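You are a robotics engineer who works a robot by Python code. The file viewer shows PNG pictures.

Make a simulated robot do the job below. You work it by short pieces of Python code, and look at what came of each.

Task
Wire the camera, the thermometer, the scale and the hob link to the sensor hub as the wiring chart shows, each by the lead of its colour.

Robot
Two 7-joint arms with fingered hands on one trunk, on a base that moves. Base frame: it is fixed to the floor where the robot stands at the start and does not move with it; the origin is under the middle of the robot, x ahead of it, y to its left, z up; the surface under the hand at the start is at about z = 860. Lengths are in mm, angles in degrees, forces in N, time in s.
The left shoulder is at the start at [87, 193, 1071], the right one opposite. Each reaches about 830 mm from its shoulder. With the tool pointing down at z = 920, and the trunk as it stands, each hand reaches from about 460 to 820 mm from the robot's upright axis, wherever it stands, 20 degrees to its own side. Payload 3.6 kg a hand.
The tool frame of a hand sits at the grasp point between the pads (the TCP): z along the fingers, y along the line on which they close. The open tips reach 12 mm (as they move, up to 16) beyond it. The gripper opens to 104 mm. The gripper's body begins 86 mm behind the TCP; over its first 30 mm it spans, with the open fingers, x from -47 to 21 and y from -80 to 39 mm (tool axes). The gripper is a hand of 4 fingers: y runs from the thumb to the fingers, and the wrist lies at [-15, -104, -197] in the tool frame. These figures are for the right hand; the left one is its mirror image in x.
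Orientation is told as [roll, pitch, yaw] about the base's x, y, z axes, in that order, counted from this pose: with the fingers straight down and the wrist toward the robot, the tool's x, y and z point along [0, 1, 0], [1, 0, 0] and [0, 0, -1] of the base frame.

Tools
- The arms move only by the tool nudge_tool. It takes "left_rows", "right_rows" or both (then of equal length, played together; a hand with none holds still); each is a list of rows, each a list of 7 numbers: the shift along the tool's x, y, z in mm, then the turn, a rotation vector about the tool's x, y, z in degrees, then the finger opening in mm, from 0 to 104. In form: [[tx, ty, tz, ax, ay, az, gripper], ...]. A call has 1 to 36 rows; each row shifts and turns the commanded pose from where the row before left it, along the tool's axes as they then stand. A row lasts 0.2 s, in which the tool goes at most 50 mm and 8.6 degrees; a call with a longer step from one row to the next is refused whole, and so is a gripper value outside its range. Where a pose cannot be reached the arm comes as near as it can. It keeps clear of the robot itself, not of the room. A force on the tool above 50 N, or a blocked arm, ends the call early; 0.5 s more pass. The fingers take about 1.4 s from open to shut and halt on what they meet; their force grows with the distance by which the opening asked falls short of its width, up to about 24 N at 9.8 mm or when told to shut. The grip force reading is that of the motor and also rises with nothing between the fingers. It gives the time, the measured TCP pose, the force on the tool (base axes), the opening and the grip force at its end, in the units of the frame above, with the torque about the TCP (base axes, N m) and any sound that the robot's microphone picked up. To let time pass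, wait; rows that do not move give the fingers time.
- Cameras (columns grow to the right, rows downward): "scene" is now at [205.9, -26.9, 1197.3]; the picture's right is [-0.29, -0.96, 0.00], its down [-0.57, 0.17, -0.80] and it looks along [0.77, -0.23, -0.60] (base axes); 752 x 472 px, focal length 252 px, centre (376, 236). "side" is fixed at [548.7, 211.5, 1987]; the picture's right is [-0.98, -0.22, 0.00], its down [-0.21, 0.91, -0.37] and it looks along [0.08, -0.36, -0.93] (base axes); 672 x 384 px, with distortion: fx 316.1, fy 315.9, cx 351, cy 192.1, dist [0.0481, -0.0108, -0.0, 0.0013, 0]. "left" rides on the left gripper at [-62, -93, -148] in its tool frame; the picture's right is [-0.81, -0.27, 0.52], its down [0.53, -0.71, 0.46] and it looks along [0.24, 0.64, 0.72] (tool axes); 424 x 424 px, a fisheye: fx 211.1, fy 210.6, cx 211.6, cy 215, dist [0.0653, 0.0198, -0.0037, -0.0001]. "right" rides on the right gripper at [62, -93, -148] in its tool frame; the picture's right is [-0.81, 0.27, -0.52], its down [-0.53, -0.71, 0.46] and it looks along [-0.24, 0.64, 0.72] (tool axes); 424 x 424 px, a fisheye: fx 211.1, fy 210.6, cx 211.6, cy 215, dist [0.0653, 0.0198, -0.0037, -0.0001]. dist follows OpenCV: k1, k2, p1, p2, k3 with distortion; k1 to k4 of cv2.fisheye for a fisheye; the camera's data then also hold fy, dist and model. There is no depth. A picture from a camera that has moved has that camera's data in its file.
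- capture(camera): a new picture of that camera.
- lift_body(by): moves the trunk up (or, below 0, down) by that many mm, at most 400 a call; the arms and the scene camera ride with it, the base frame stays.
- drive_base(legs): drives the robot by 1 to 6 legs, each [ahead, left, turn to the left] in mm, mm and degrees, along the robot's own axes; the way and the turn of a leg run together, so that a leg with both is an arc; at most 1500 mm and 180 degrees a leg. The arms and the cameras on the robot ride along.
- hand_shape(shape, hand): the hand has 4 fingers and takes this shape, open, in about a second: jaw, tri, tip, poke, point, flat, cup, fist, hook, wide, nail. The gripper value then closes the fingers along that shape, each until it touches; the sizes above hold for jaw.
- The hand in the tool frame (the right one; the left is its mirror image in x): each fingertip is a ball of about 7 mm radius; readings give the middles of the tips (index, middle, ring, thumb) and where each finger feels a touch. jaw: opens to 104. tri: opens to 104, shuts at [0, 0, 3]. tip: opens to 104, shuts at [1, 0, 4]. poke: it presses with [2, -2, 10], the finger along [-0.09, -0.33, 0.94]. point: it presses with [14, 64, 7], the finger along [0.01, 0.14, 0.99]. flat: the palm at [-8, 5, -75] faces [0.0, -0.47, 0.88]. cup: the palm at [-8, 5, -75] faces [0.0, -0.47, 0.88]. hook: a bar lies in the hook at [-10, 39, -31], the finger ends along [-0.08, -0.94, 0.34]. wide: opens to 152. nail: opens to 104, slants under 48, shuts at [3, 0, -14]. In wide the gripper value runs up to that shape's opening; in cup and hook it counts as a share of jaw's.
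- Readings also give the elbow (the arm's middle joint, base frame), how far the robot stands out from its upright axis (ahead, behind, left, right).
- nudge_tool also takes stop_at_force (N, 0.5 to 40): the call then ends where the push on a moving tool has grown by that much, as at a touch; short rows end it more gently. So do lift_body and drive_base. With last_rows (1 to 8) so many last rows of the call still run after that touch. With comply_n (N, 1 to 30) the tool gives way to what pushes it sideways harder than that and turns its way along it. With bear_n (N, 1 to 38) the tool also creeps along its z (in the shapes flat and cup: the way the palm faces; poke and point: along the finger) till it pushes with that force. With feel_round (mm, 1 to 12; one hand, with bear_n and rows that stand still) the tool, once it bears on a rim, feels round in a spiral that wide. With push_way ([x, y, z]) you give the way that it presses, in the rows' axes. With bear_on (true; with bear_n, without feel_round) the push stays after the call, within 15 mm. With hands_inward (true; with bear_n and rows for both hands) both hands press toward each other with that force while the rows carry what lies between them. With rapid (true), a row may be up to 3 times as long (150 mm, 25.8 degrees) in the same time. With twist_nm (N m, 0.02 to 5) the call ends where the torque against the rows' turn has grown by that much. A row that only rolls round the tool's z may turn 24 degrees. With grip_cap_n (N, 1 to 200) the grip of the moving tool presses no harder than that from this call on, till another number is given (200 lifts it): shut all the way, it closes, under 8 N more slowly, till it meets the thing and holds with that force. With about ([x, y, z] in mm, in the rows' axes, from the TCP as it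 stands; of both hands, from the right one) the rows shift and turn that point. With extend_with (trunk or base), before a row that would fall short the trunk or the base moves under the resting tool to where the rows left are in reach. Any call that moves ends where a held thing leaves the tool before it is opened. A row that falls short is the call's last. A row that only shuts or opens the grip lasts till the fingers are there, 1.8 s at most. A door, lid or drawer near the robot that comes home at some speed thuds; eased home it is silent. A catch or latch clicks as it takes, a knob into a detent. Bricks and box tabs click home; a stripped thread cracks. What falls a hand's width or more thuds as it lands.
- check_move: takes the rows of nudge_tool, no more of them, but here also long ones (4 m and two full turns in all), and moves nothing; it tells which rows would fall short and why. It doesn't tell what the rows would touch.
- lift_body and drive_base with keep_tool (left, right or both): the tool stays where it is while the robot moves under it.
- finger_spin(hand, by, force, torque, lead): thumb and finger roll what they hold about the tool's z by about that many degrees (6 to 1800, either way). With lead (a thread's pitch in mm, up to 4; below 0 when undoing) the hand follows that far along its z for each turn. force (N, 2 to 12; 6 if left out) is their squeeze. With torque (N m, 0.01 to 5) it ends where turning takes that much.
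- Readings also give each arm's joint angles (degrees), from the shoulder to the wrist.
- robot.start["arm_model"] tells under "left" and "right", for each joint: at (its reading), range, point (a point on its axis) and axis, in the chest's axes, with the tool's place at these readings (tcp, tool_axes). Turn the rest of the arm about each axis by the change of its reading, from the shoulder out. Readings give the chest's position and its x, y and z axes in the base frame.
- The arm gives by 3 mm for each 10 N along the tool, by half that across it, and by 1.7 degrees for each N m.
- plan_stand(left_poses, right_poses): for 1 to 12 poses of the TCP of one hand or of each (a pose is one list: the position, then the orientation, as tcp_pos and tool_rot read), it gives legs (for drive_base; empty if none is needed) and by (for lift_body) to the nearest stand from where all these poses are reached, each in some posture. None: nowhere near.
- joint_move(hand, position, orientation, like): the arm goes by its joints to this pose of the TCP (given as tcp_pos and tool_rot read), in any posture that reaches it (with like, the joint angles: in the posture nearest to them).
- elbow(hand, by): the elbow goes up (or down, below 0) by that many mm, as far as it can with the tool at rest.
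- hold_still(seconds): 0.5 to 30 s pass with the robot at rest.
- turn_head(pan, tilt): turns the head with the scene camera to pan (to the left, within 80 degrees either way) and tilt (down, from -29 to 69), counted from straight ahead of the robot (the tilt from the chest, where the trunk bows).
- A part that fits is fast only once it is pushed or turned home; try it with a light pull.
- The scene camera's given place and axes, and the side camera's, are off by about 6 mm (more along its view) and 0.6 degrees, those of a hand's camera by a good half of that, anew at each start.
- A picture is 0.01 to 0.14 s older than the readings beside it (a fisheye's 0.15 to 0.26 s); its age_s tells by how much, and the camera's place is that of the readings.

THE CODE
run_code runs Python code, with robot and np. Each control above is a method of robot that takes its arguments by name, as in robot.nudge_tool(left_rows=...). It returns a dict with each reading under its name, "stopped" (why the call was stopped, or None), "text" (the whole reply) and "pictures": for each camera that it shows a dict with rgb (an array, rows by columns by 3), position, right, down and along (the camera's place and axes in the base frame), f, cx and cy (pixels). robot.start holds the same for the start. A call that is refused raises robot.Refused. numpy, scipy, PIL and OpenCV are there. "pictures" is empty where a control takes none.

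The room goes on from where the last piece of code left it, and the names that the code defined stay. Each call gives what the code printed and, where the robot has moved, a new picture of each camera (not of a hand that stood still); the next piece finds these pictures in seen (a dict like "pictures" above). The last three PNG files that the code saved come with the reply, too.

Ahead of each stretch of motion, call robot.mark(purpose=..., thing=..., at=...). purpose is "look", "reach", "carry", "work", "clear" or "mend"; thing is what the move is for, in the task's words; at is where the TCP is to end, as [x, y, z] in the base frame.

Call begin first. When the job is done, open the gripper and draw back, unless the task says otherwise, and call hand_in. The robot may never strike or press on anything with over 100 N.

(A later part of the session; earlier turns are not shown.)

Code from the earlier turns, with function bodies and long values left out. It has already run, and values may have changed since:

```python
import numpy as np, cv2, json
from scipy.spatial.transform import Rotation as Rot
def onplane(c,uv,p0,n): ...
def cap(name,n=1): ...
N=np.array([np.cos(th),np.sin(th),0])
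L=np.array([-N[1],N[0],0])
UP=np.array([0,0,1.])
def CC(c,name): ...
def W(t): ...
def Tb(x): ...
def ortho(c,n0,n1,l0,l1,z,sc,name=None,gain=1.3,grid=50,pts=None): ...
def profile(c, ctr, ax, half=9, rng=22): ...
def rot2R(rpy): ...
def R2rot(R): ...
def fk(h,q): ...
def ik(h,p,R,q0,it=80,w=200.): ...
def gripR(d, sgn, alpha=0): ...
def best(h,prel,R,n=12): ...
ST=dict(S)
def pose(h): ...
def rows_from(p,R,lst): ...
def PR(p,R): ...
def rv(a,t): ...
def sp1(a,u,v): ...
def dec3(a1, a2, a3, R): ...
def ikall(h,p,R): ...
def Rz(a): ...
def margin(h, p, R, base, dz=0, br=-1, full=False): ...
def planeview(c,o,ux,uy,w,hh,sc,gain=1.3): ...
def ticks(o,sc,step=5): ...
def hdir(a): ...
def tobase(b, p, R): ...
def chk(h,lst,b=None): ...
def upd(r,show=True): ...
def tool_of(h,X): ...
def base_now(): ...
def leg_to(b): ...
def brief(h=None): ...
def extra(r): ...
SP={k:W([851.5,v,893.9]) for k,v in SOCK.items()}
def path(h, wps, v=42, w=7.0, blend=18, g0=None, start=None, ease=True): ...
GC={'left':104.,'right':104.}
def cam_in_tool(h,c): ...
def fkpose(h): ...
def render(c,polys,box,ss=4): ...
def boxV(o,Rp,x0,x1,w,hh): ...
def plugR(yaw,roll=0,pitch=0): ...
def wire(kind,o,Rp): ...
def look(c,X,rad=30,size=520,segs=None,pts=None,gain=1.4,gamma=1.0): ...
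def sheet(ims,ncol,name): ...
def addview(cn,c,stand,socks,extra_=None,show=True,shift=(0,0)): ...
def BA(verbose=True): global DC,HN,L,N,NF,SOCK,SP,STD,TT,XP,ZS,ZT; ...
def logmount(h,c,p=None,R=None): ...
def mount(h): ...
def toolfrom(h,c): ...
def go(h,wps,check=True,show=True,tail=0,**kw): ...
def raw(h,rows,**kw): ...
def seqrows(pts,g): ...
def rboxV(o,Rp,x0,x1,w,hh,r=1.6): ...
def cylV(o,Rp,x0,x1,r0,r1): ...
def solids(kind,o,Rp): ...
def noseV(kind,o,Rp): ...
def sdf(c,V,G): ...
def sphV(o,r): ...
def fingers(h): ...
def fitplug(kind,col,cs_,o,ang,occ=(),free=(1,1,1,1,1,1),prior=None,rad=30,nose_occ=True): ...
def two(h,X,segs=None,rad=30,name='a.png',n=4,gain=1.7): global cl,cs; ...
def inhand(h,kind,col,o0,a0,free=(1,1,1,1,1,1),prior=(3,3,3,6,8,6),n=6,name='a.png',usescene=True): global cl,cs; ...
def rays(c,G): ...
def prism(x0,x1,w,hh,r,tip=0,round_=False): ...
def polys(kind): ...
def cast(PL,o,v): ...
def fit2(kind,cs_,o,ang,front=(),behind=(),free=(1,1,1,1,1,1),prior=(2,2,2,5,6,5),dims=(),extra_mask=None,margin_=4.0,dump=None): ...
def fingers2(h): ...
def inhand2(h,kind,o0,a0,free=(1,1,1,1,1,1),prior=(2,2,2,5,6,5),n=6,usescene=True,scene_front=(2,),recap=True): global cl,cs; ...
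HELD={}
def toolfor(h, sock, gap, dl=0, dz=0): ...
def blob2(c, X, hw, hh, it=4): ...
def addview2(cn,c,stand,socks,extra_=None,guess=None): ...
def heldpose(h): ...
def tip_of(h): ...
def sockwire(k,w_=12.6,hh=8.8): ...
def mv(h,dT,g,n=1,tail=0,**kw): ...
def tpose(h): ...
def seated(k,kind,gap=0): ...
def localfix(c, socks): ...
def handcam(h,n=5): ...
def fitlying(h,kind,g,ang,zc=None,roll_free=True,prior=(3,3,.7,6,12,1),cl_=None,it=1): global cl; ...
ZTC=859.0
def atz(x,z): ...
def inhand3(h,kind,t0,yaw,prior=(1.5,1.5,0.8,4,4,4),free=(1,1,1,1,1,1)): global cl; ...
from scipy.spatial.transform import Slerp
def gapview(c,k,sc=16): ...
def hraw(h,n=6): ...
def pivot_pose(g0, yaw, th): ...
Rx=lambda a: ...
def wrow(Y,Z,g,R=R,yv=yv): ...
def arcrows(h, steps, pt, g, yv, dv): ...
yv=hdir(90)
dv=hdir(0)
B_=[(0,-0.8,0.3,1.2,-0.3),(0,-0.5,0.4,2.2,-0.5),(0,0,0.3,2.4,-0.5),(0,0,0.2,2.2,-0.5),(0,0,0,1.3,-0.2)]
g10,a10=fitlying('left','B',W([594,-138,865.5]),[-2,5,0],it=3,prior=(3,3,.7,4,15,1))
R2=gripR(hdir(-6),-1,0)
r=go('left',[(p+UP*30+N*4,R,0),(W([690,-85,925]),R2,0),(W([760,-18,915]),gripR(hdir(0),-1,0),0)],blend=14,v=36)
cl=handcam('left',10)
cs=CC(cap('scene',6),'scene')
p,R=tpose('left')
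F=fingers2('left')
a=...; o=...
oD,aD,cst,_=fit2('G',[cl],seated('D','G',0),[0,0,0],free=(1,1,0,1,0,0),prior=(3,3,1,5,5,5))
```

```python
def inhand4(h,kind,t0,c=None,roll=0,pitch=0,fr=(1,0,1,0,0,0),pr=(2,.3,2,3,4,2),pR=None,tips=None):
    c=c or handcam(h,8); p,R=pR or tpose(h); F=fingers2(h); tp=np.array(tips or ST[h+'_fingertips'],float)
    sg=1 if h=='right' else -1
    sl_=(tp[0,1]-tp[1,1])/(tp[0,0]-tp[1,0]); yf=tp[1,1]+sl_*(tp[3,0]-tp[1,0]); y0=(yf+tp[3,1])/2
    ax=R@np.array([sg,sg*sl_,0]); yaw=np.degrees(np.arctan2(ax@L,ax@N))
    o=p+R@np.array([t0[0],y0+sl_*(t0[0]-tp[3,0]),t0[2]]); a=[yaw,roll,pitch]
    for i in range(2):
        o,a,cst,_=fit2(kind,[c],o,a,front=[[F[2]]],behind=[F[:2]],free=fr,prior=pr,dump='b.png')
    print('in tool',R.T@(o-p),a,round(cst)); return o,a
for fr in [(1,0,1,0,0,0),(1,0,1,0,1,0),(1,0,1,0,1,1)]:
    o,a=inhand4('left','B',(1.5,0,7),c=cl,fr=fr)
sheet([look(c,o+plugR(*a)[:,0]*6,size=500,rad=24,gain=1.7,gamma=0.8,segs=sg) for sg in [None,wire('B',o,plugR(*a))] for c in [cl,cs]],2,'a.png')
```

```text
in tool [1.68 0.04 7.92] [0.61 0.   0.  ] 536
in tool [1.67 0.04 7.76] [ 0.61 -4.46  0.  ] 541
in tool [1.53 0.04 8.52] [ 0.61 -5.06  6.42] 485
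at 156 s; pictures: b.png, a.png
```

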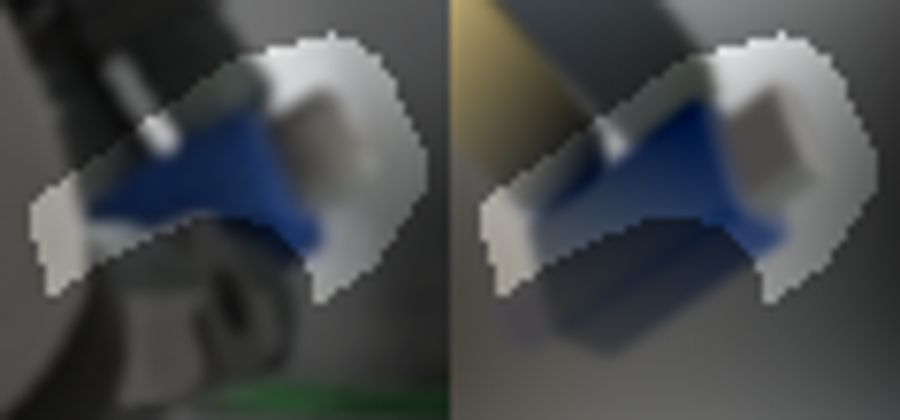

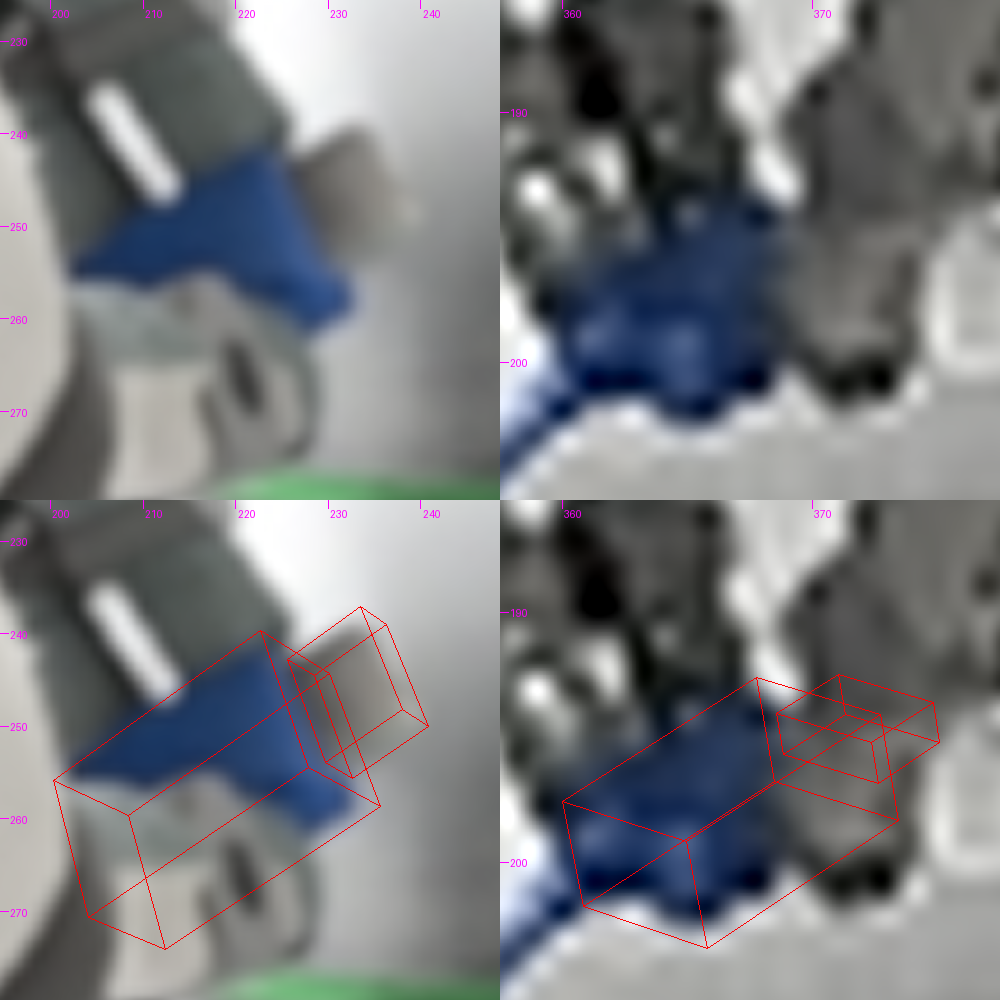

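```python
p,R=tpose('left')
HELD['left']=(np.array([1.8,0,8.2]),R.T@plugR(0.3,-1.5,1.0),'B')
p1,R1=toolfor('left','C',22,dl=0.3,dz=2); p2,R2=toolfor('left','C',2.0,dl=0.3)
r=go('left',[(p1,R1,0),(p2,R2,0)],v=22,blend=6)
print('tip',Tb(tip_of('left')-SP['C']))
if r:
    robot.mark(purpose='work',thing='blue plug into hub socket C',at=[float(x) for x in toolfor('left','C',-8.9)[0]])
    p,R=tpose('left')
    r=raw('left',[[0]*7]*3,bear_n=12,feel_round=3.5,push_way=[float(x) for x in R.T@N])
    print('tip',Tb(tip_of('left')-SP['C']),Tb(tpose('left')[0]-SP['C']))
    o,Rp,kind=heldpose('left'); two('left',SP['C']-N*10,sockwire('C',13,5)+wire(kind,o,Rp),rad=35,gain=1.5)
```

```text
> left_touch: [[-6.5, 8.4, 3.9], [9.7, 9.0, 4.2], -, [1.5, -7.8, 3.2]]
  > left joints allow a turn about the tool's z of: [120.0, 0.0]
t 157.4 stopped: None base [ 171.6 -466.2    0.2] chest [97.5, -514.8, 1078.5]
left tcp(T) [832.72  -9.62 900.2 ] rot [1.0, -1.3, 73.0] F(T) [ 0.7  -0.94  0.5 ] M [-0.03  0.02 -0.01] w 10.3 gf 23.8
  tips [[-6.3, 13.2, 4.0], [9.3, 13.0, 3.7], [24.5, -4.0, -65.8], [0.6, -12.6, 3.0]] q [136.5, 32.0, -117.9, 39.5, 74.9, -88.6, 95.1] elbow(T) [ 528.11 -130.72 1111.3 ]
  true tcp [832.74 -10.13 901.5 ] err [ 0.45  0.94 -0.89] rot err [-0.33 -0.32 -0.04]
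tip [-1.5   1.17 -0.77]
  > left_mean force: [-5.97, 0.28, -0.41]
  > left_touch: [[-7.6, 6.5, 2.9], [10.0, 7.8, 4.5], -, [1.0, -10.1, 3.1]]
  > right_mean force: [0.04, 0.06, 0.0]
  > left joints allow a turn about the tool's z of: [120.0, 0.0]
  > the left tool went since the first touch: [2.3, 0.2, 1.1]
t 174.8 stopped: None base [ 171.6 -466.2    0.2] chest [97.4, -514.8, 1078.4]
left tcp(T) [838.53 -10.19 903.  ] rot [-1.4, -1.9, 77.1] F(T) [-6.09 -1.29 -4.  ] M [-0.02  0.03  0.  ] w 9.3 gf 23.5
  tips [[-9.5, 11.3, 2.7], [9.0, 12.4, 3.5], [24.5, -4.0, -65.8], [1.0, -14.1, 2.8]] q [134.3, 29.9, -113.9, 34.5, 71.6, -89.8, 97.4] elbow(T) [ 536.83 -140.75 1104.6 ]
  true tcp [838.91  -9.87 903.2 ]
tip [4.91 2.97 1.76] [-15.79   1.23   8.97]
at 175 s; pictures: scene, left, side, a.png
```

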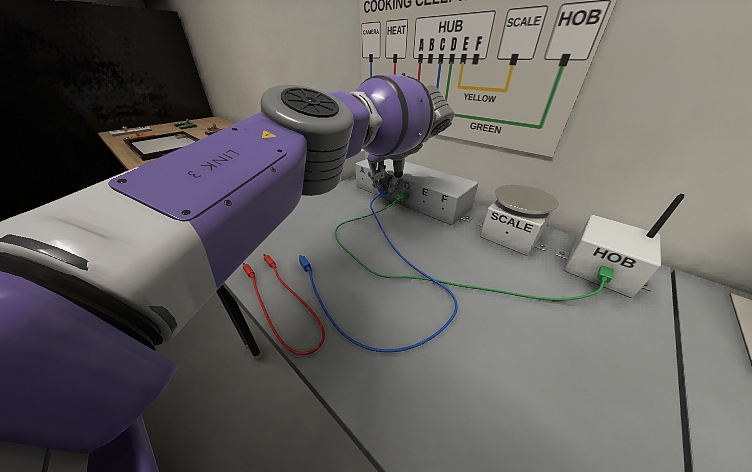

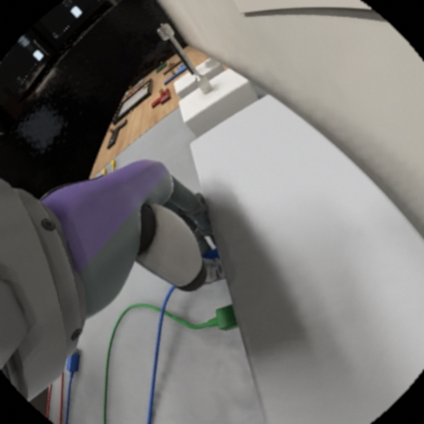

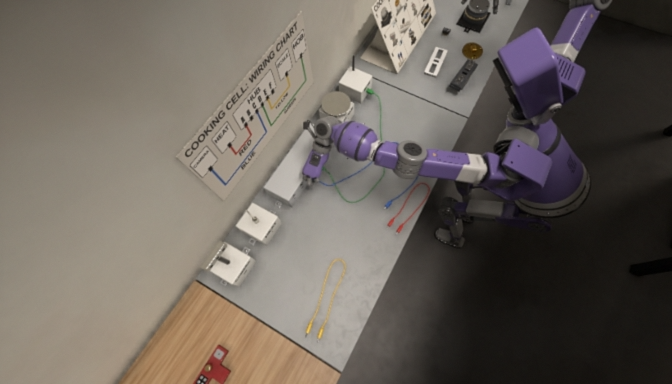

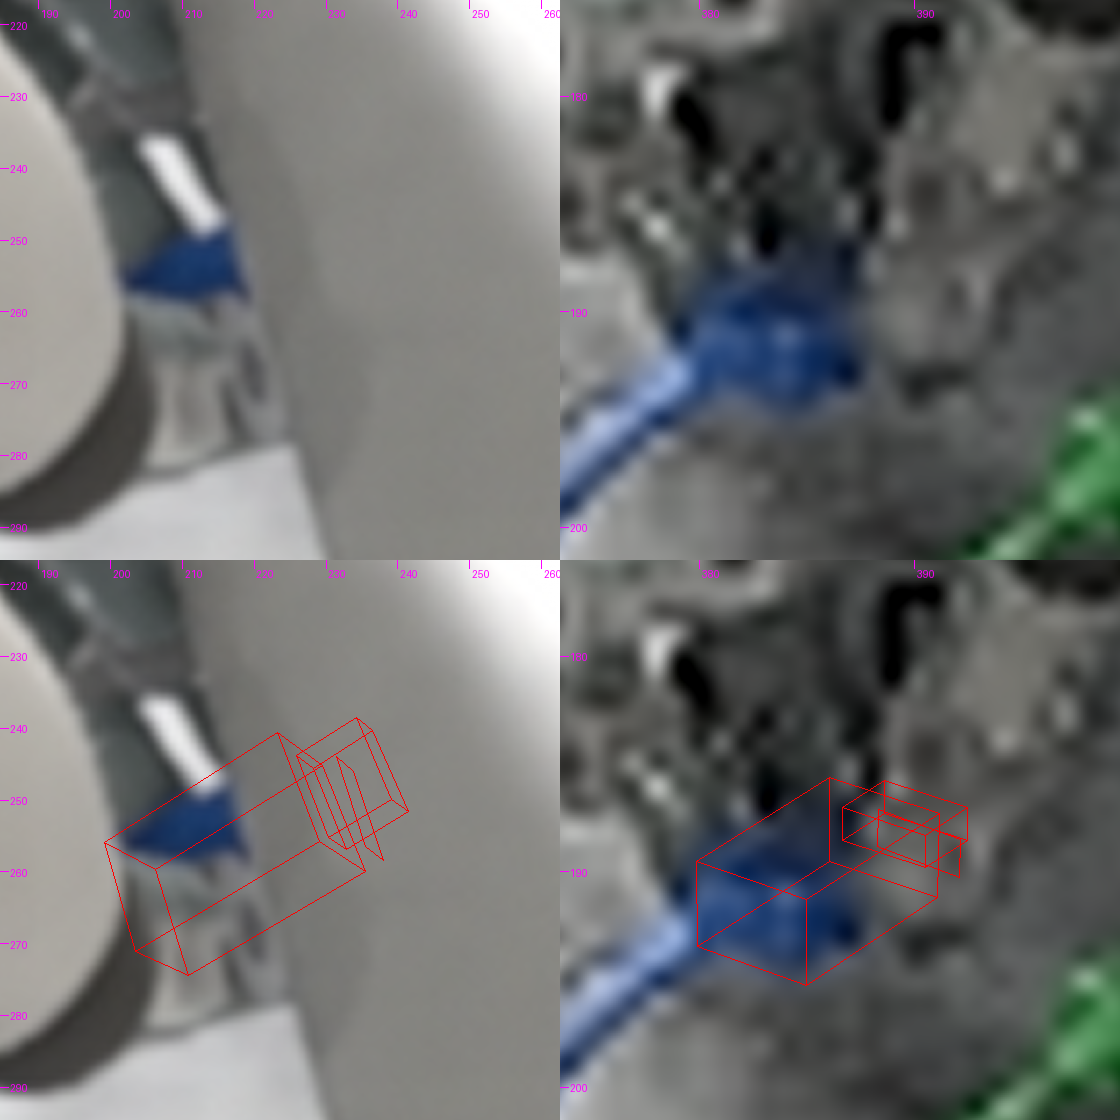

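```python
p,R=tpose('left')
pc=p+N*2.9+L*0.3+UP*1.5; p0=p-N*0.3-UP*0.5
Rg=gripR(N,-1,17); pg=W([830.0,-10.3,896.6])
sl=Slerp([0,1],Rot.from_matrix(np.array([R,Rg])))
lst=[(p0,R,0),(p0,R,22),(p0-N*1,R,22)]+[((p0-N*1)*(1-s_)+pg*s_,sl(s_).as_matrix(),22) for s_ in [0.2,0.5,0.8,1.0]]
rows=rows_from(pc,R,lst); t=robot.check_move(left_rows=rows)['text']; print(t[:40])
if 'every row' in t:
    r=raw('left',rows); lj=handcam('left',8); cs=CC(cap('scene',4),'scene')
    sheet([gapview(lj,'C').resize((800,576)),look(cs,SP['C']-N*15,size=576,rad=35,gain=1.6,gamma=0.8,segs=wire('B',seated('C','B',4),plugR(0))).resize((800,576))],2,'a.png')
```

```text
every row is in reach
left fingertips at
  > left joints allow a turn about the tool's z of: [80.0, -40.0]
t 177.3 stopped: None base [ 171.6 -466.2    0.2] chest [97.7, -515.0, 1078.4]
left tcp(T) [828.32 -10.94 898.7 ] rot [-17.1, -0.1, 73.3] F(T) [ 0.72 -0.31  0.8 ] M [-0.01  0.04  0.01] w 23.1 gf 0.1
  tips [[-9.2, 17.5, 4.5], [9.0, 18.4, 3.3], [25.5, -6.6, -55.7], [0.2, -19.4, 2.8]] q [139.4, 49.4, -113.0, 70.7, 62.2, -82.2, 119.5] elbow(T) [ 473.37  -51.23 1111.2 ]
  true tcp [828.84 -10.49 898.68]
at 177 s; pictures: scene, left, side, a.png
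```

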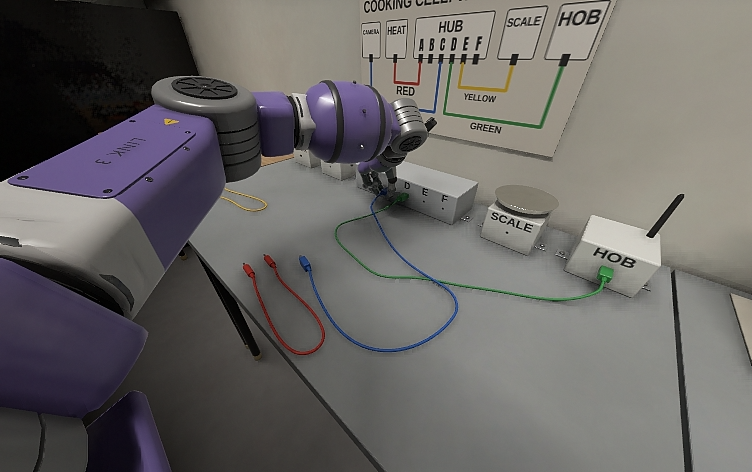

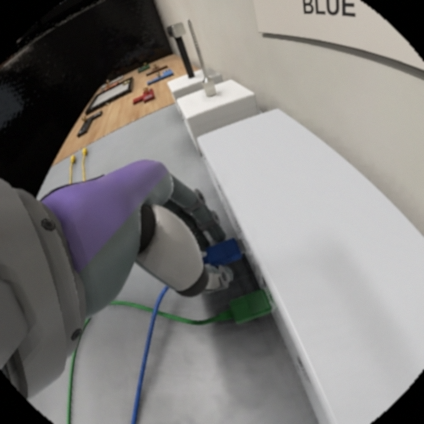

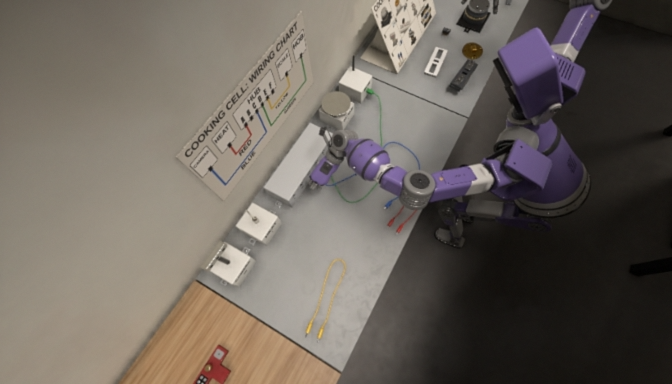

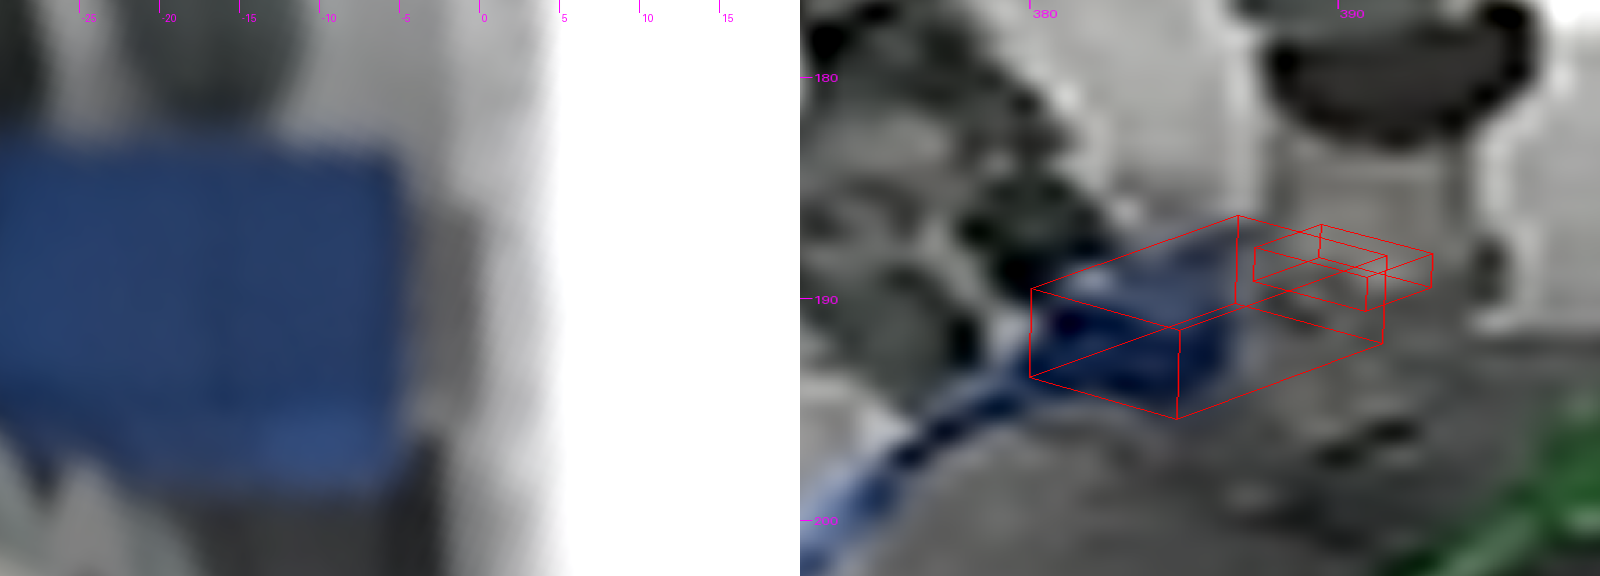

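```python
p,R=tpose('left')
r=upd(robot.nudge_tool(left_rows=[list(map(float,R.T@(-UP*2.0+N*0.6-L*0.5)))+[0,0,0,22],[0]*7]),False); GC['left']=0
p,R=tpose('left'); pb=p.copy(); print(Tb(p),Tb(ST['left_wrist_force']),ST['left_width'],ST['left_grip_force'])
v=R.T@(-L*0.7)
r=raw('left',[list(v)+[0,0,0,0]]*5+[[0]*7]*6,bear_n=18,push_way=[float(x) for x in R.T@N])
lk=handcam('left',8)
print(Tb(tpose('left')[0]-pb))
sheet([gapview(c,'C') for c in [lj,lk]],2,'a.png')
```

```text
[828.07 -10.53 896.54] [-0.69  1.26 -0.3 ] 9.5 24.2
  > left_mean force: [-12.76, 6.81, 0.97]
  > left_touch: [[-7.3, 8.0, 4.4], [9.6, 7.9, 2.9], -, [1.8, -9.4, 2.5]]
  > right_mean force: [0.25, -0.1, 0.12]
  > left joints allow a turn about the tool's z of: [80.0, -30.0]
  > heard: snap
t 181.3 stopped: None base [ 171.5 -466.3    0.3] chest [96.9, -513.8, 1078.2]
left tcp(T) [836.27  -9.61 895.  ] rot [-16.7, -0.3, 73.9] F(T) [-18.02   2.36   1.2 ] M [-0.01 -0.    0.1 ] w 10.0 gf 24.2
  tips [[-8.6, 12.4, 3.4], [8.0, 13.1, 3.3], [24.9, -3.6, -64.8], [2.4, -13.4, 2.1]] q [137.8, 46.9, -112.3, 66.3, 62.7, -81.9, 118.1] elbow(T) [ 486.98  -64.71 1109.6 ]
  true tcp [835.98 -10.04 895.36]
[ 7.91  0.49 -1.19]
at 181 s; pictures: scene, left, side, a.png
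```

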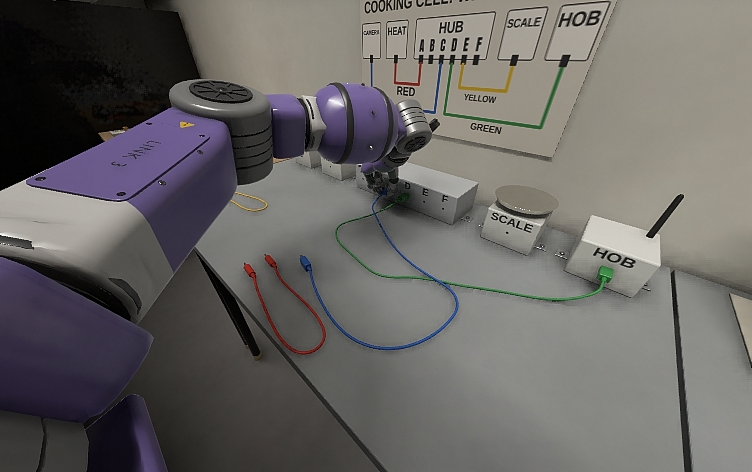

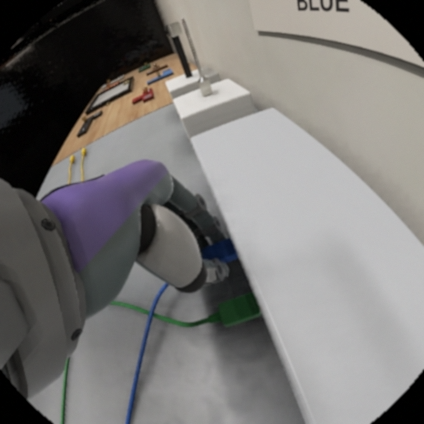

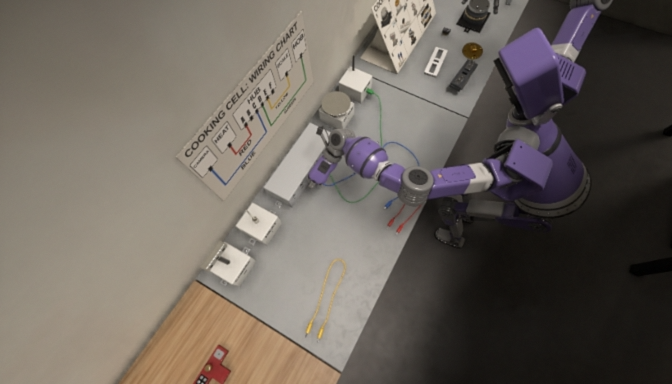

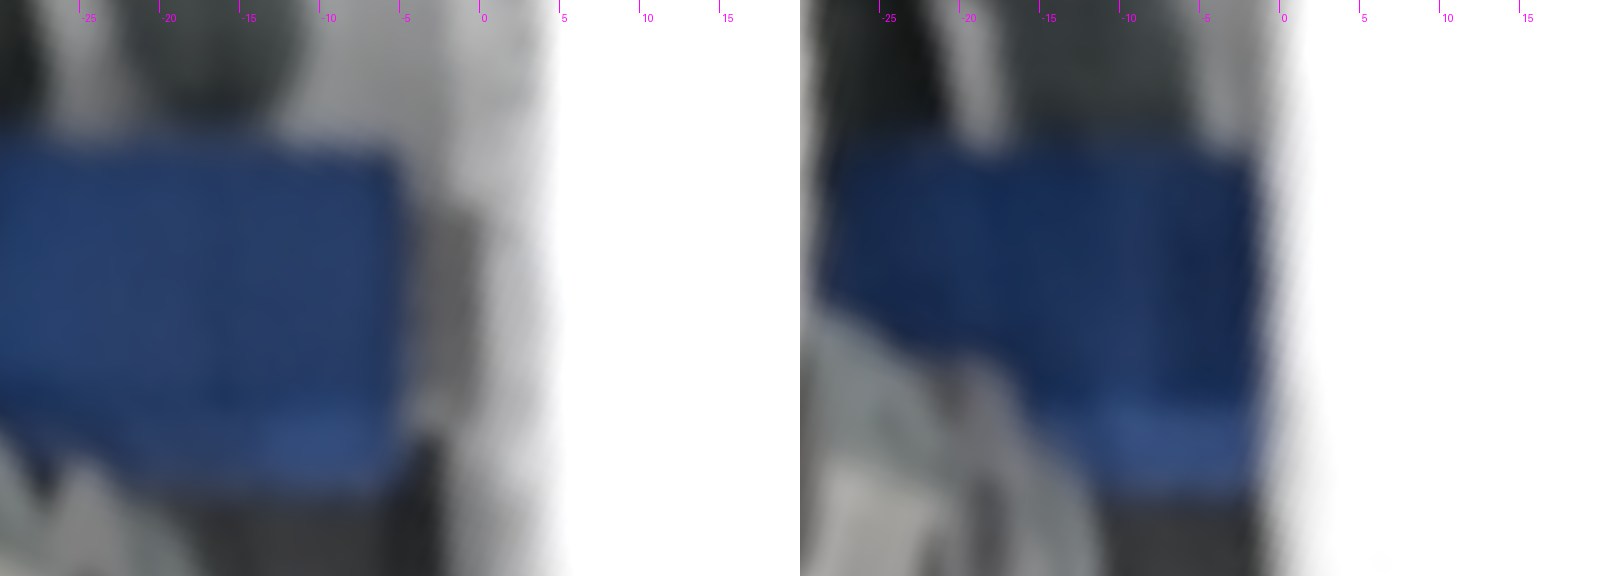

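```python
def release(h,after,ahead=None,side=3.5,g=26):
    p,R=tpose(h); sg=1 if h=='left' else -1
    F=Tb(ST[h+'_wrist_force']); ahead=-F[0]/2.1 if ahead is None else ahead
    pc=p+N*ahead-L*side*sg; p0=p-N*2.5-L*0.5*sg
    rows=rows_from(pc,R,[(p+N*ahead*0.25-L*side*0.4*sg,R,0),(p0,R,g/2),(p0,R,g)])
    rows+=path(h,[(p0+UP*30-N*10,R,g)]+after,start=(p0,R),g0=g,blend=12)
    t=robot.check_move(**{h+'_rows':rows})['text']
    if 'every row' not in t: print('NOT MOVED',t); return None
    r=raw(h,rows); p,R=tpose(h); print('err',Tb(p-after[-1][0]),Tb(np.degrees(Rot.from_matrix(R@after[-1][1].T).as_rotvec()))); return r
b=base_now(); pk=W([b[0]+450,b[1]+330,1070]); Rk=gripR(hdir(-25),-1,12)
robot.mark(purpose='clear',thing='blue plug in hub socket C',at=[float(x) for x in pk])
r=release('left',[(pk,Rk,26)])
cs=CC(cap('scene',6),'scene'); sd=CC(cap('side',8),'side')
g2,a2,cst,_=fit2('B',[cs,sd],W([542.4,-64.2,868]),[84,90,0],free=(1,1,0,1,1,0),prior=(4,4,1,6,15,3)); print('B2',Tb(g2),a2,cst)
sheet([look(c,g2,size=450,rad=35,gain=1.4,segs=sg) for sg in[None,wire('B',g2,plugR(*a2))] for c in[cs,sd]],2,'a.png')
ortho(sd,400,900,-520,520,ZTC+4,1.5,'b.png',gain=1.5)
```

```text
> left joints allow a turn about the tool's z of: [210.0, 0.0]
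t 184.7 stopped: None base [ 171.6 -466.2    0.2] chest [98.3, -514.6, 1080.1]
left tcp(T) [ 619.34 -135.09 1068.5 ] rot [-12.6, -0.2, 48.0] F(T) [-0.43  0.39 -0.1 ] M [-0.04  0.02 -0.02] w 25.2 gf 0.0
  tips [[-9.2, 20.2, 4.3], [8.9, 19.7, 4.5], [24.4, -7.4, -55.4], [0.4, -21.2, 3.2]] q [161.4, 70.3, -91.6, 124.3, 78.4, -116.0, 111.0] elbow(T) [ 362.3    12.44 1146.7 ]
  true tcp [ 618.48 -134.76 1068.83]
err [-3.    1.49 -1.17] [-0.14 -0.68 -0.4 ]
B2 [543.03 -63.67 868.  ] [76.03 88.12  0.  ] 207.2095450938874
at 185 s; pictures: scene, left, side, a.png, b.png
```

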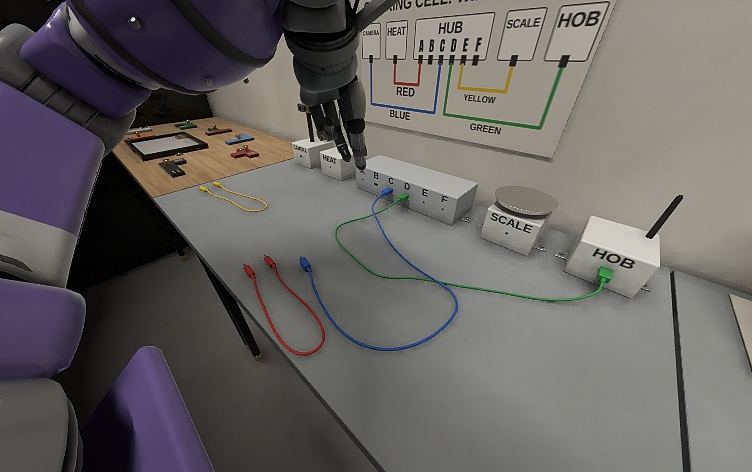

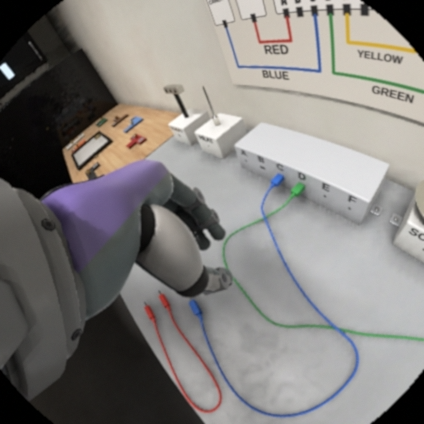

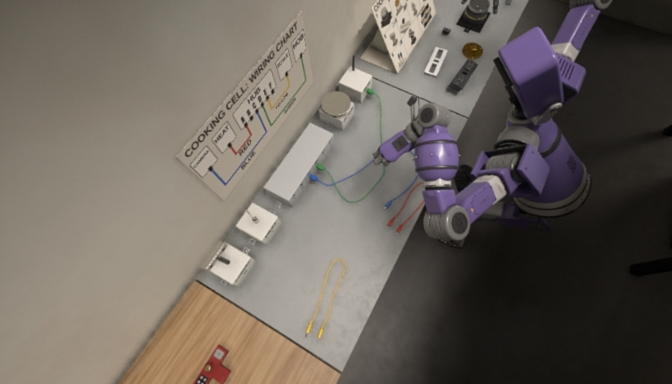

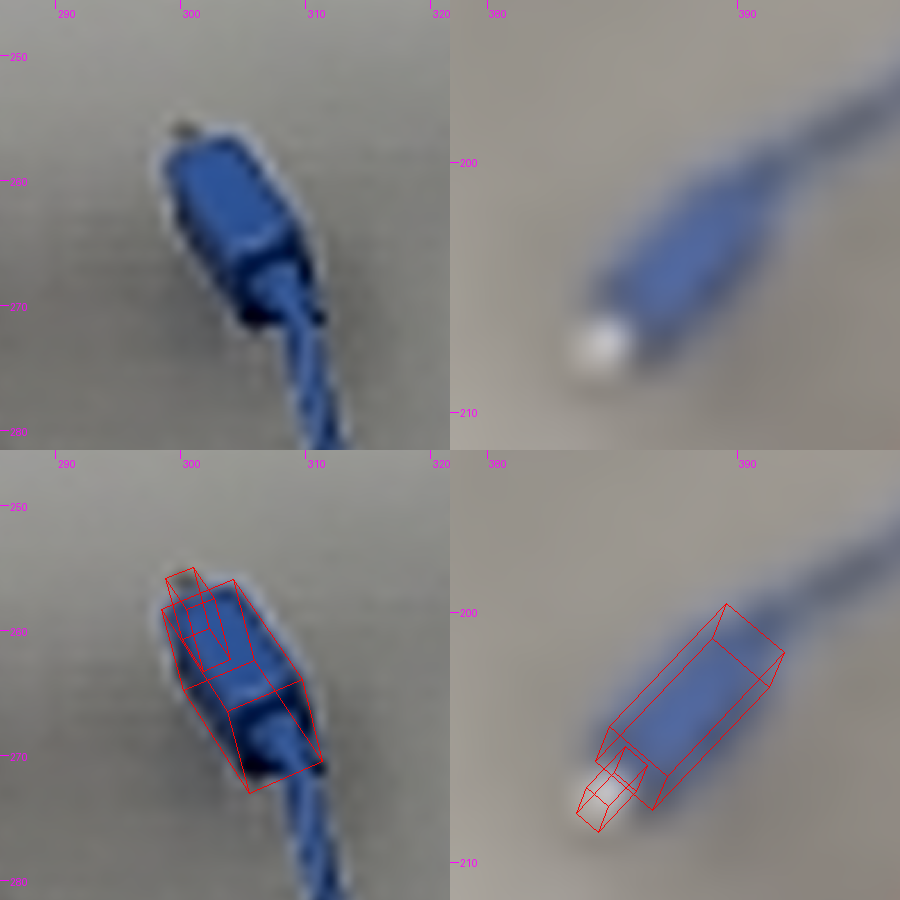

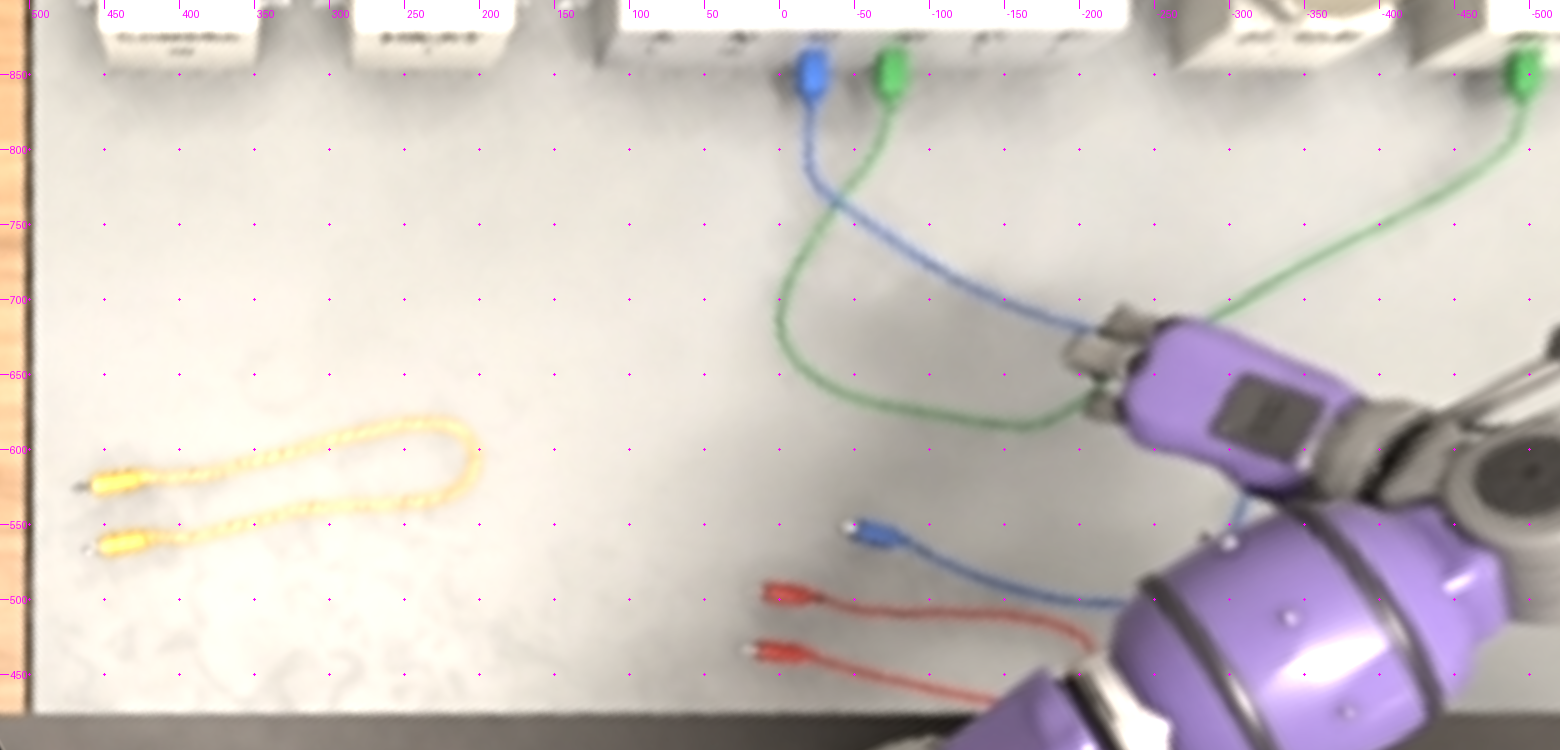

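```python
d2=hdir(76); RB=gripR(d2,1,-2)
TB=[(W([530,-62,889]),RB@Rx(-14)),(W([555,-70,872]),RB)]
print('B2 stands')
for bn in [60,100,140,172]:
    print(bn,[(bl,[margin('right',p_,R_,(bn,bl,0)) for p_,R_ in TB]) for bl in [100,180,260,340]])
print('CAM/Y1')
TC=[(SP['CAM']-N*18+UP*8,gripR(N,1,0)),(SP['CAM']-N*24+UP*3,gripR(N,1,17)),(SP['CAM']-N*90+UP*25,gripR(N,1,0)),(W([578,446,872]),gripR(hdir(97),1,2))]
for bn in [165,183,200]:
    print(bn,[(bl,[margin('right',p_,R_,(bn,bl,0)) for p_,R_ in TC]) for bl in [700,750,800]])
```

```text
B2 stands
60 [(100, [0, 14]), (180, [-99, 14]), (260, [3, 18]), (340, [12, 27])]
100 [(100, [-99, 5]), (180, [-99, 5]), (260, [-99, 10]), (340, [5, 19])]
140 [(100, [-99, -99]), (180, [-99, -99]), (260, [-99, 2]), (340, [0, 12])]
172 [(100, [-99, -99]), (180, [-99, -99]), (260, [-99, -99]), (340, [-99, 7])]
CAM/Y1
165 [(700, [20, 25, 17, 0]), (750, [22, 27, 18, 5]), (800, [24, 30, 19, 12])]
183 [(700, [20, 25, 16, -99]), (750, [22, 26, 16, 2]), (800, [23, 27, 17, 9])]
200 [(700, [19, 22, 15, -99]), (750, [20, 24, 15, 0]), (800, [22, 26, 16, 6])]
at 185 s; pictures: none, as the robot has not moved
```

```python
for dz in [0,60,120]:
    print('dz',dz,'travel',ST['trunk travel left (down, up)'])
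    for bn in [60,100,140,183]:
        print(bn,[(bl,[margin('right',p_,R_,(bn,bl,0),dz) for p_,R_ in TB]) for bl in [340,400,460,520]])
    print('  CAM',[margin('right',p_,R_,(183,780,0),dz) for p_,R_ in TC])
print(margin('right',*TB[0],(100,430,0),full=True))
```

```text
dz 0 travel [-296.0, 240.0]
60 [(340, [12, 27]), (400, [21, 36]), (460, [32, 47]), (520, [44, 58])]
100 [(340, [5, 19]), (400, [15, 28]), (460, [26, 40]), (520, [39, 51])]
140 [(340, [0, 12]), (400, [10, 22]), (460, [21, 33]), (520, [34, 47])]
183 [(340, [-99, 6]), (400, [5, 16]), (460, [17, 28]), (520, [31, 41])]
  CAM [23, 26, 17, 6]
dz 60 travel [-296.0, 240.0]
60 [(340, [14, 28]), (400, [23, 37]), (460, [33, 48]), (520, [46, 62])]
100 [(340, [7, 20]), (400, [17, 30]), (460, [28, 41]), (520, [40, 54])]
140 [(340, [2, 14]), (400, [12, 23]), (460, [23, 35]), (520, [36, 48])]
183 [(340, [-99, 7]), (400, [7, 17]), (460, [19, 29]), (520, [32, 42])]
  CAM [26, 30, 21, 7]
dz 120 travel [-296.0, 240.0]
60 [(340, [18, 32]), (400, [27, 40]), (460, [37, 51]), (520, [50, 65])]
100 [(340, [12, 24]), (400, [21, 33]), (460, [32, 44]), (520, [44, 58])]
140 [(340, [7, 17]), (400, [16, 27]), (460, [27, 38]), (520, [40, 51])]
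183 [(340, [2, 11]), (400, [12, 21]), (460, [23, 32]), (520, [36, 46])]
  CAM [30, 34, 24, 12]
(np.float64(20.5), array([ 138.67,   -1.89,  102.81,  123.5 ,  -46.51,  -88.69, -114.92]), array([ 391.3 , -210.59, 1142.04]))
at 185 s; pictures: none, as the robot has not moved
```

```python
b1=(175,460,0); b2=(178,800,0)
p,R=pose('right'); print(ST['right_joint angles'],Tb(ST['right_elbow']),Tb(p))
seq=[tobase(b1,W([545,-40,960]),RB@Rx(-10)),tobase(b1,*TB[0]),tobase(b1,*TB[1]),tobase(b1,W([620,-40,930]),gripR(hdir(60),1,0)),tobase(b1,W([740,58,930]),gripR(hdir(15),1,0)),tobase(b2,*TC[2]),tobase(b2,*TC[0]),tobase(b2,*TC[1]),tobase(b2,W([700,420,960]),gripR(hdir(50),1,5)),tobase(b2,*TC[3])]
t=robot.check_move(right_rows=rows_from(p,R,[(a,b_,20) for a,b_ in seq]))['text']; print(t)
```

```text
[44.7, 112.9, 30.4, 110.0, 109.8, -84.8, 30.1] [ 261.46 -939.76 1205.4 ] [ 581.5  -802.49 1153.6 ]
every row is in reach
right fingertips at the last pose, as now bent (base frame): [[375.0, -953.0, 869.0], [373.0, -969.0, 868.0], [370.0, -986.0, 871.0], [259.0, -939.0, 870.0]]
at 185 s; pictures: scene, side
```

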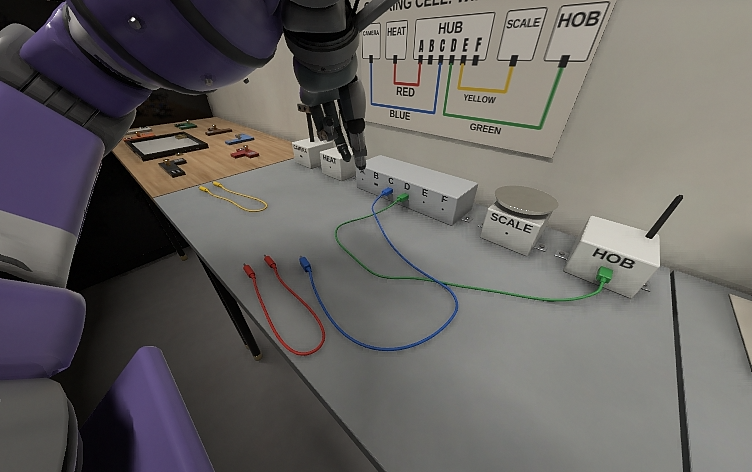

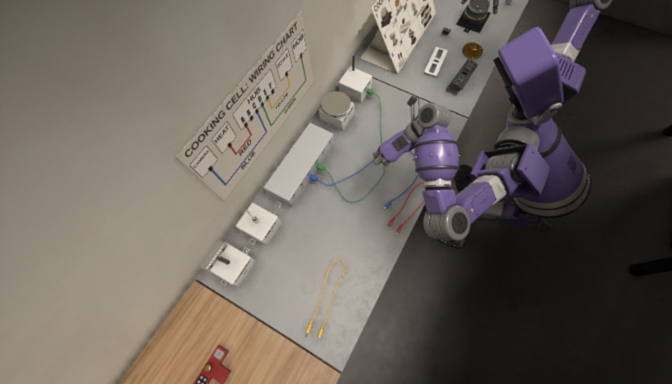

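```python
robot.mark(purpose='reach',thing='blue lead, plug for the camera',at=[float(x) for x in TB[0][0]])
r=upd(robot.drive_base(legs=[leg_to(b1)]),False); extra(r)
r=upd(robot.turn_head(pan=-42,tilt=36),False); extra(r)
r=upd(robot.hand_shape(shape='tri',hand='right'),False); extra(r); brief()
```

```text
t 196.3 stopped: None base [177.7 471.9   0.1] chest [370.3, 381.5, 1079.9]
left tcp(T) [ 625.77  799.56 1069.2 ] rot [-12.4, -0.1, 47.8] F(T) [-0.05 -0.54  1.9 ] M [ 0.01  0.01 -0.03] w 25.2 gf 0.0
  tips [[-9.2, 20.2, 4.3], [8.9, 19.7, 4.5], [24.4, -7.4, -55.4], [0.4, -21.2, 3.2]] q [161.4, 70.2, -91.6, 124.2, 78.5, -116.0, 110.9] elbow(T) [ 368.71  947.49 1148.6 ]
right tcp(T) [ 584.54  131.25 1153.6 ] rot [-0.1, 0.0, -16.9] F(T) [ 0.27  0.5  -0.3 ] M [-0.01  0.02 -0.02] w 102.1 gf 0.0
  tips [[8.7, 57.7, 2.6], [-9.4, 58.5, 4.1], [-25.6, -7.0, -50.0], [0.6, -59.6, 2.1]] q [44.8, 112.9, 30.4, 110.0, 109.8, -84.8, 30.1] elbow(T) [ 258.88   -2.89 1203.6 ]
at 196 s; pictures: scene, right, left, side
```

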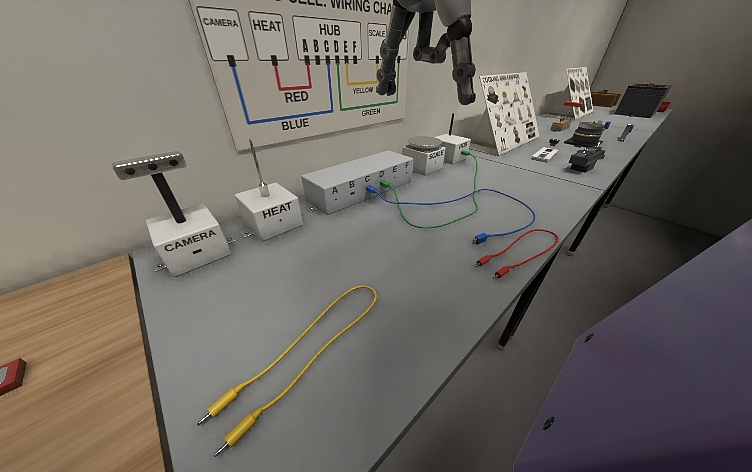

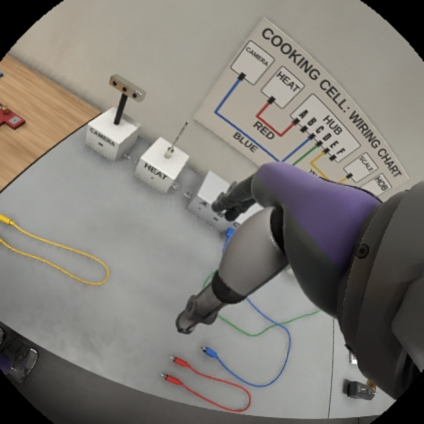

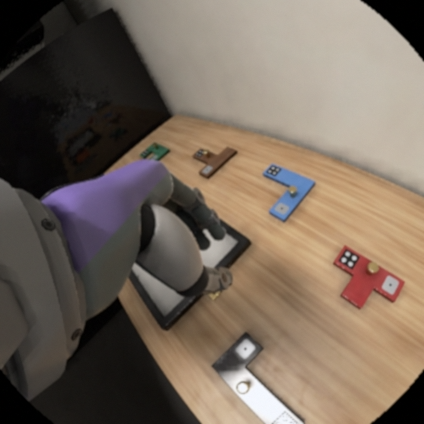

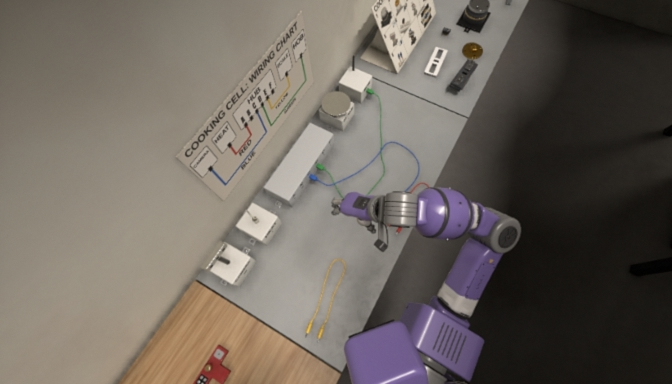

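```python
s13=cap('scene',6); r13=hraw('right',8)
addview2('scene',s13,4,['CAM','HEAT','A','B'])
addview2('right',r13,4,['CAM','HEAT','A'])
BA()
cs=CC(s13,'scene'); cr=CC(r13,'right'); sd=CC(cap('side',8),'side')
g2,a2,cst,_=fit2('B',[cs,cr],g2,[76,90,0],free=(1,1,1,1,1,0),prior=(4,4,1,6,15,3)); print('B2',Tb(g2),a2,cst)
JP={}
for k,g_,y_ in [('Y1',(578,443),97),('Y2',(538,437),97),('R1',(503,-4),85),('R2',(464,0),85)]:
    o=W([g_[0],g_[1],866]); a=[y_,0,0]
    for i in range(2): o,a,cst,_=fit2('J',[cs] if k[0]=='Y' else [cs,cr],o,a,free=(1,1,0,1,0,0),prior=(4,4,1,6,15,3))
    JP[k]=(o,a); print(k,Tb(o),a,cst)
o,a,cst,dm=fit2('J',[cs],*JP['Y1'],free=(1,1,0,1,0,0),dims=('bl','bw','nl','nw'),dump='b.png'); print(Tb(o),a,cst,dm)
sheet([look(cs,JP[k][0],size=450,rad=36,gain=1.4,segs=sg) for k in['Y1','Y2'] for sg in[None,wire('J',JP[k][0],plugR(*JP[k][1]))]]+[look(c,g2,size=450,rad=35,gain=1.4,segs=wire('B',g2,plugR(*a2))) for c in[cs,cr]]+[look(cs,SP[k],size=450,rad=25,gain=1.2,segs=sockwire(k,13,5)) for k in['CAM','HEAT']],4,'a.png')
```

```text
CAM [ 0.95 -0.51] HEAT [ 0.69 -0.38] A [ 0.36 -0.24] B [ 0.35 -0.21] 
CAM [0.09 0.46] HEAT [0.22 0.63] A [0.38 0.67] 
rms 0.6593309938337258 zs,zt,ztable,head,nface [894.22 931.15 860.19 -16.53 854.14]
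{'CAM': 397.2, 'HEAT': 237.3, 'A': 92.2, 'B': 40.3, 'C': -11.7, 'D': -63.7, 'E': -115.9, 'F': -167.6, 'SCALE': -312.8, 'HOB': -472.9}
[[ 3.92  0.87 19.2   0.43  0.06 -0.  ]
 [-0.73 -1.68  0.55  0.19  0.06  0.25]
 [-0.71  1.96  3.35 -0.   -0.16  0.18]
 [ 1.68 -0.32 -0.73  0.15  0.02  0.16]]
view noise [0.22 0.26 0.3  0.17 0.03 0.18] stands [-0.1   0.05 -0.01 -0.21  0.02 -0.01 -0.02 -0.22 -0.02  0.03  0.29  0.01  0.09  0.18  0.03]
B2 [542.49 -63.11 867.56] [75.1  89.17  0.  ] 403.3194273087531
Y1 [578.34 440.39 866.  ] [99.93  0.    0.  ] 1215.804121803538
Y2 [538.68 434.9  866.  ] [99.66  0.    0.  ] 1312.7679695225845
R1 [503.05  -3.99 866.  ] [83.91  0.    0.  ] 345.04272966679514
R2 [464.09   0.35 866.  ] [83.48  0.    0.  ] 406.96446551779917
[578.35 440.34 866.  ] [99.9  0.   0. ] 1176.5446802651331 {'bl': np.float64(28.06), 'bw': np.float64(12.04), 'nl': np.float64(14.32), 'nw': np.float64(4.18)}
at 196 s; pictures: b.png, a.png
```

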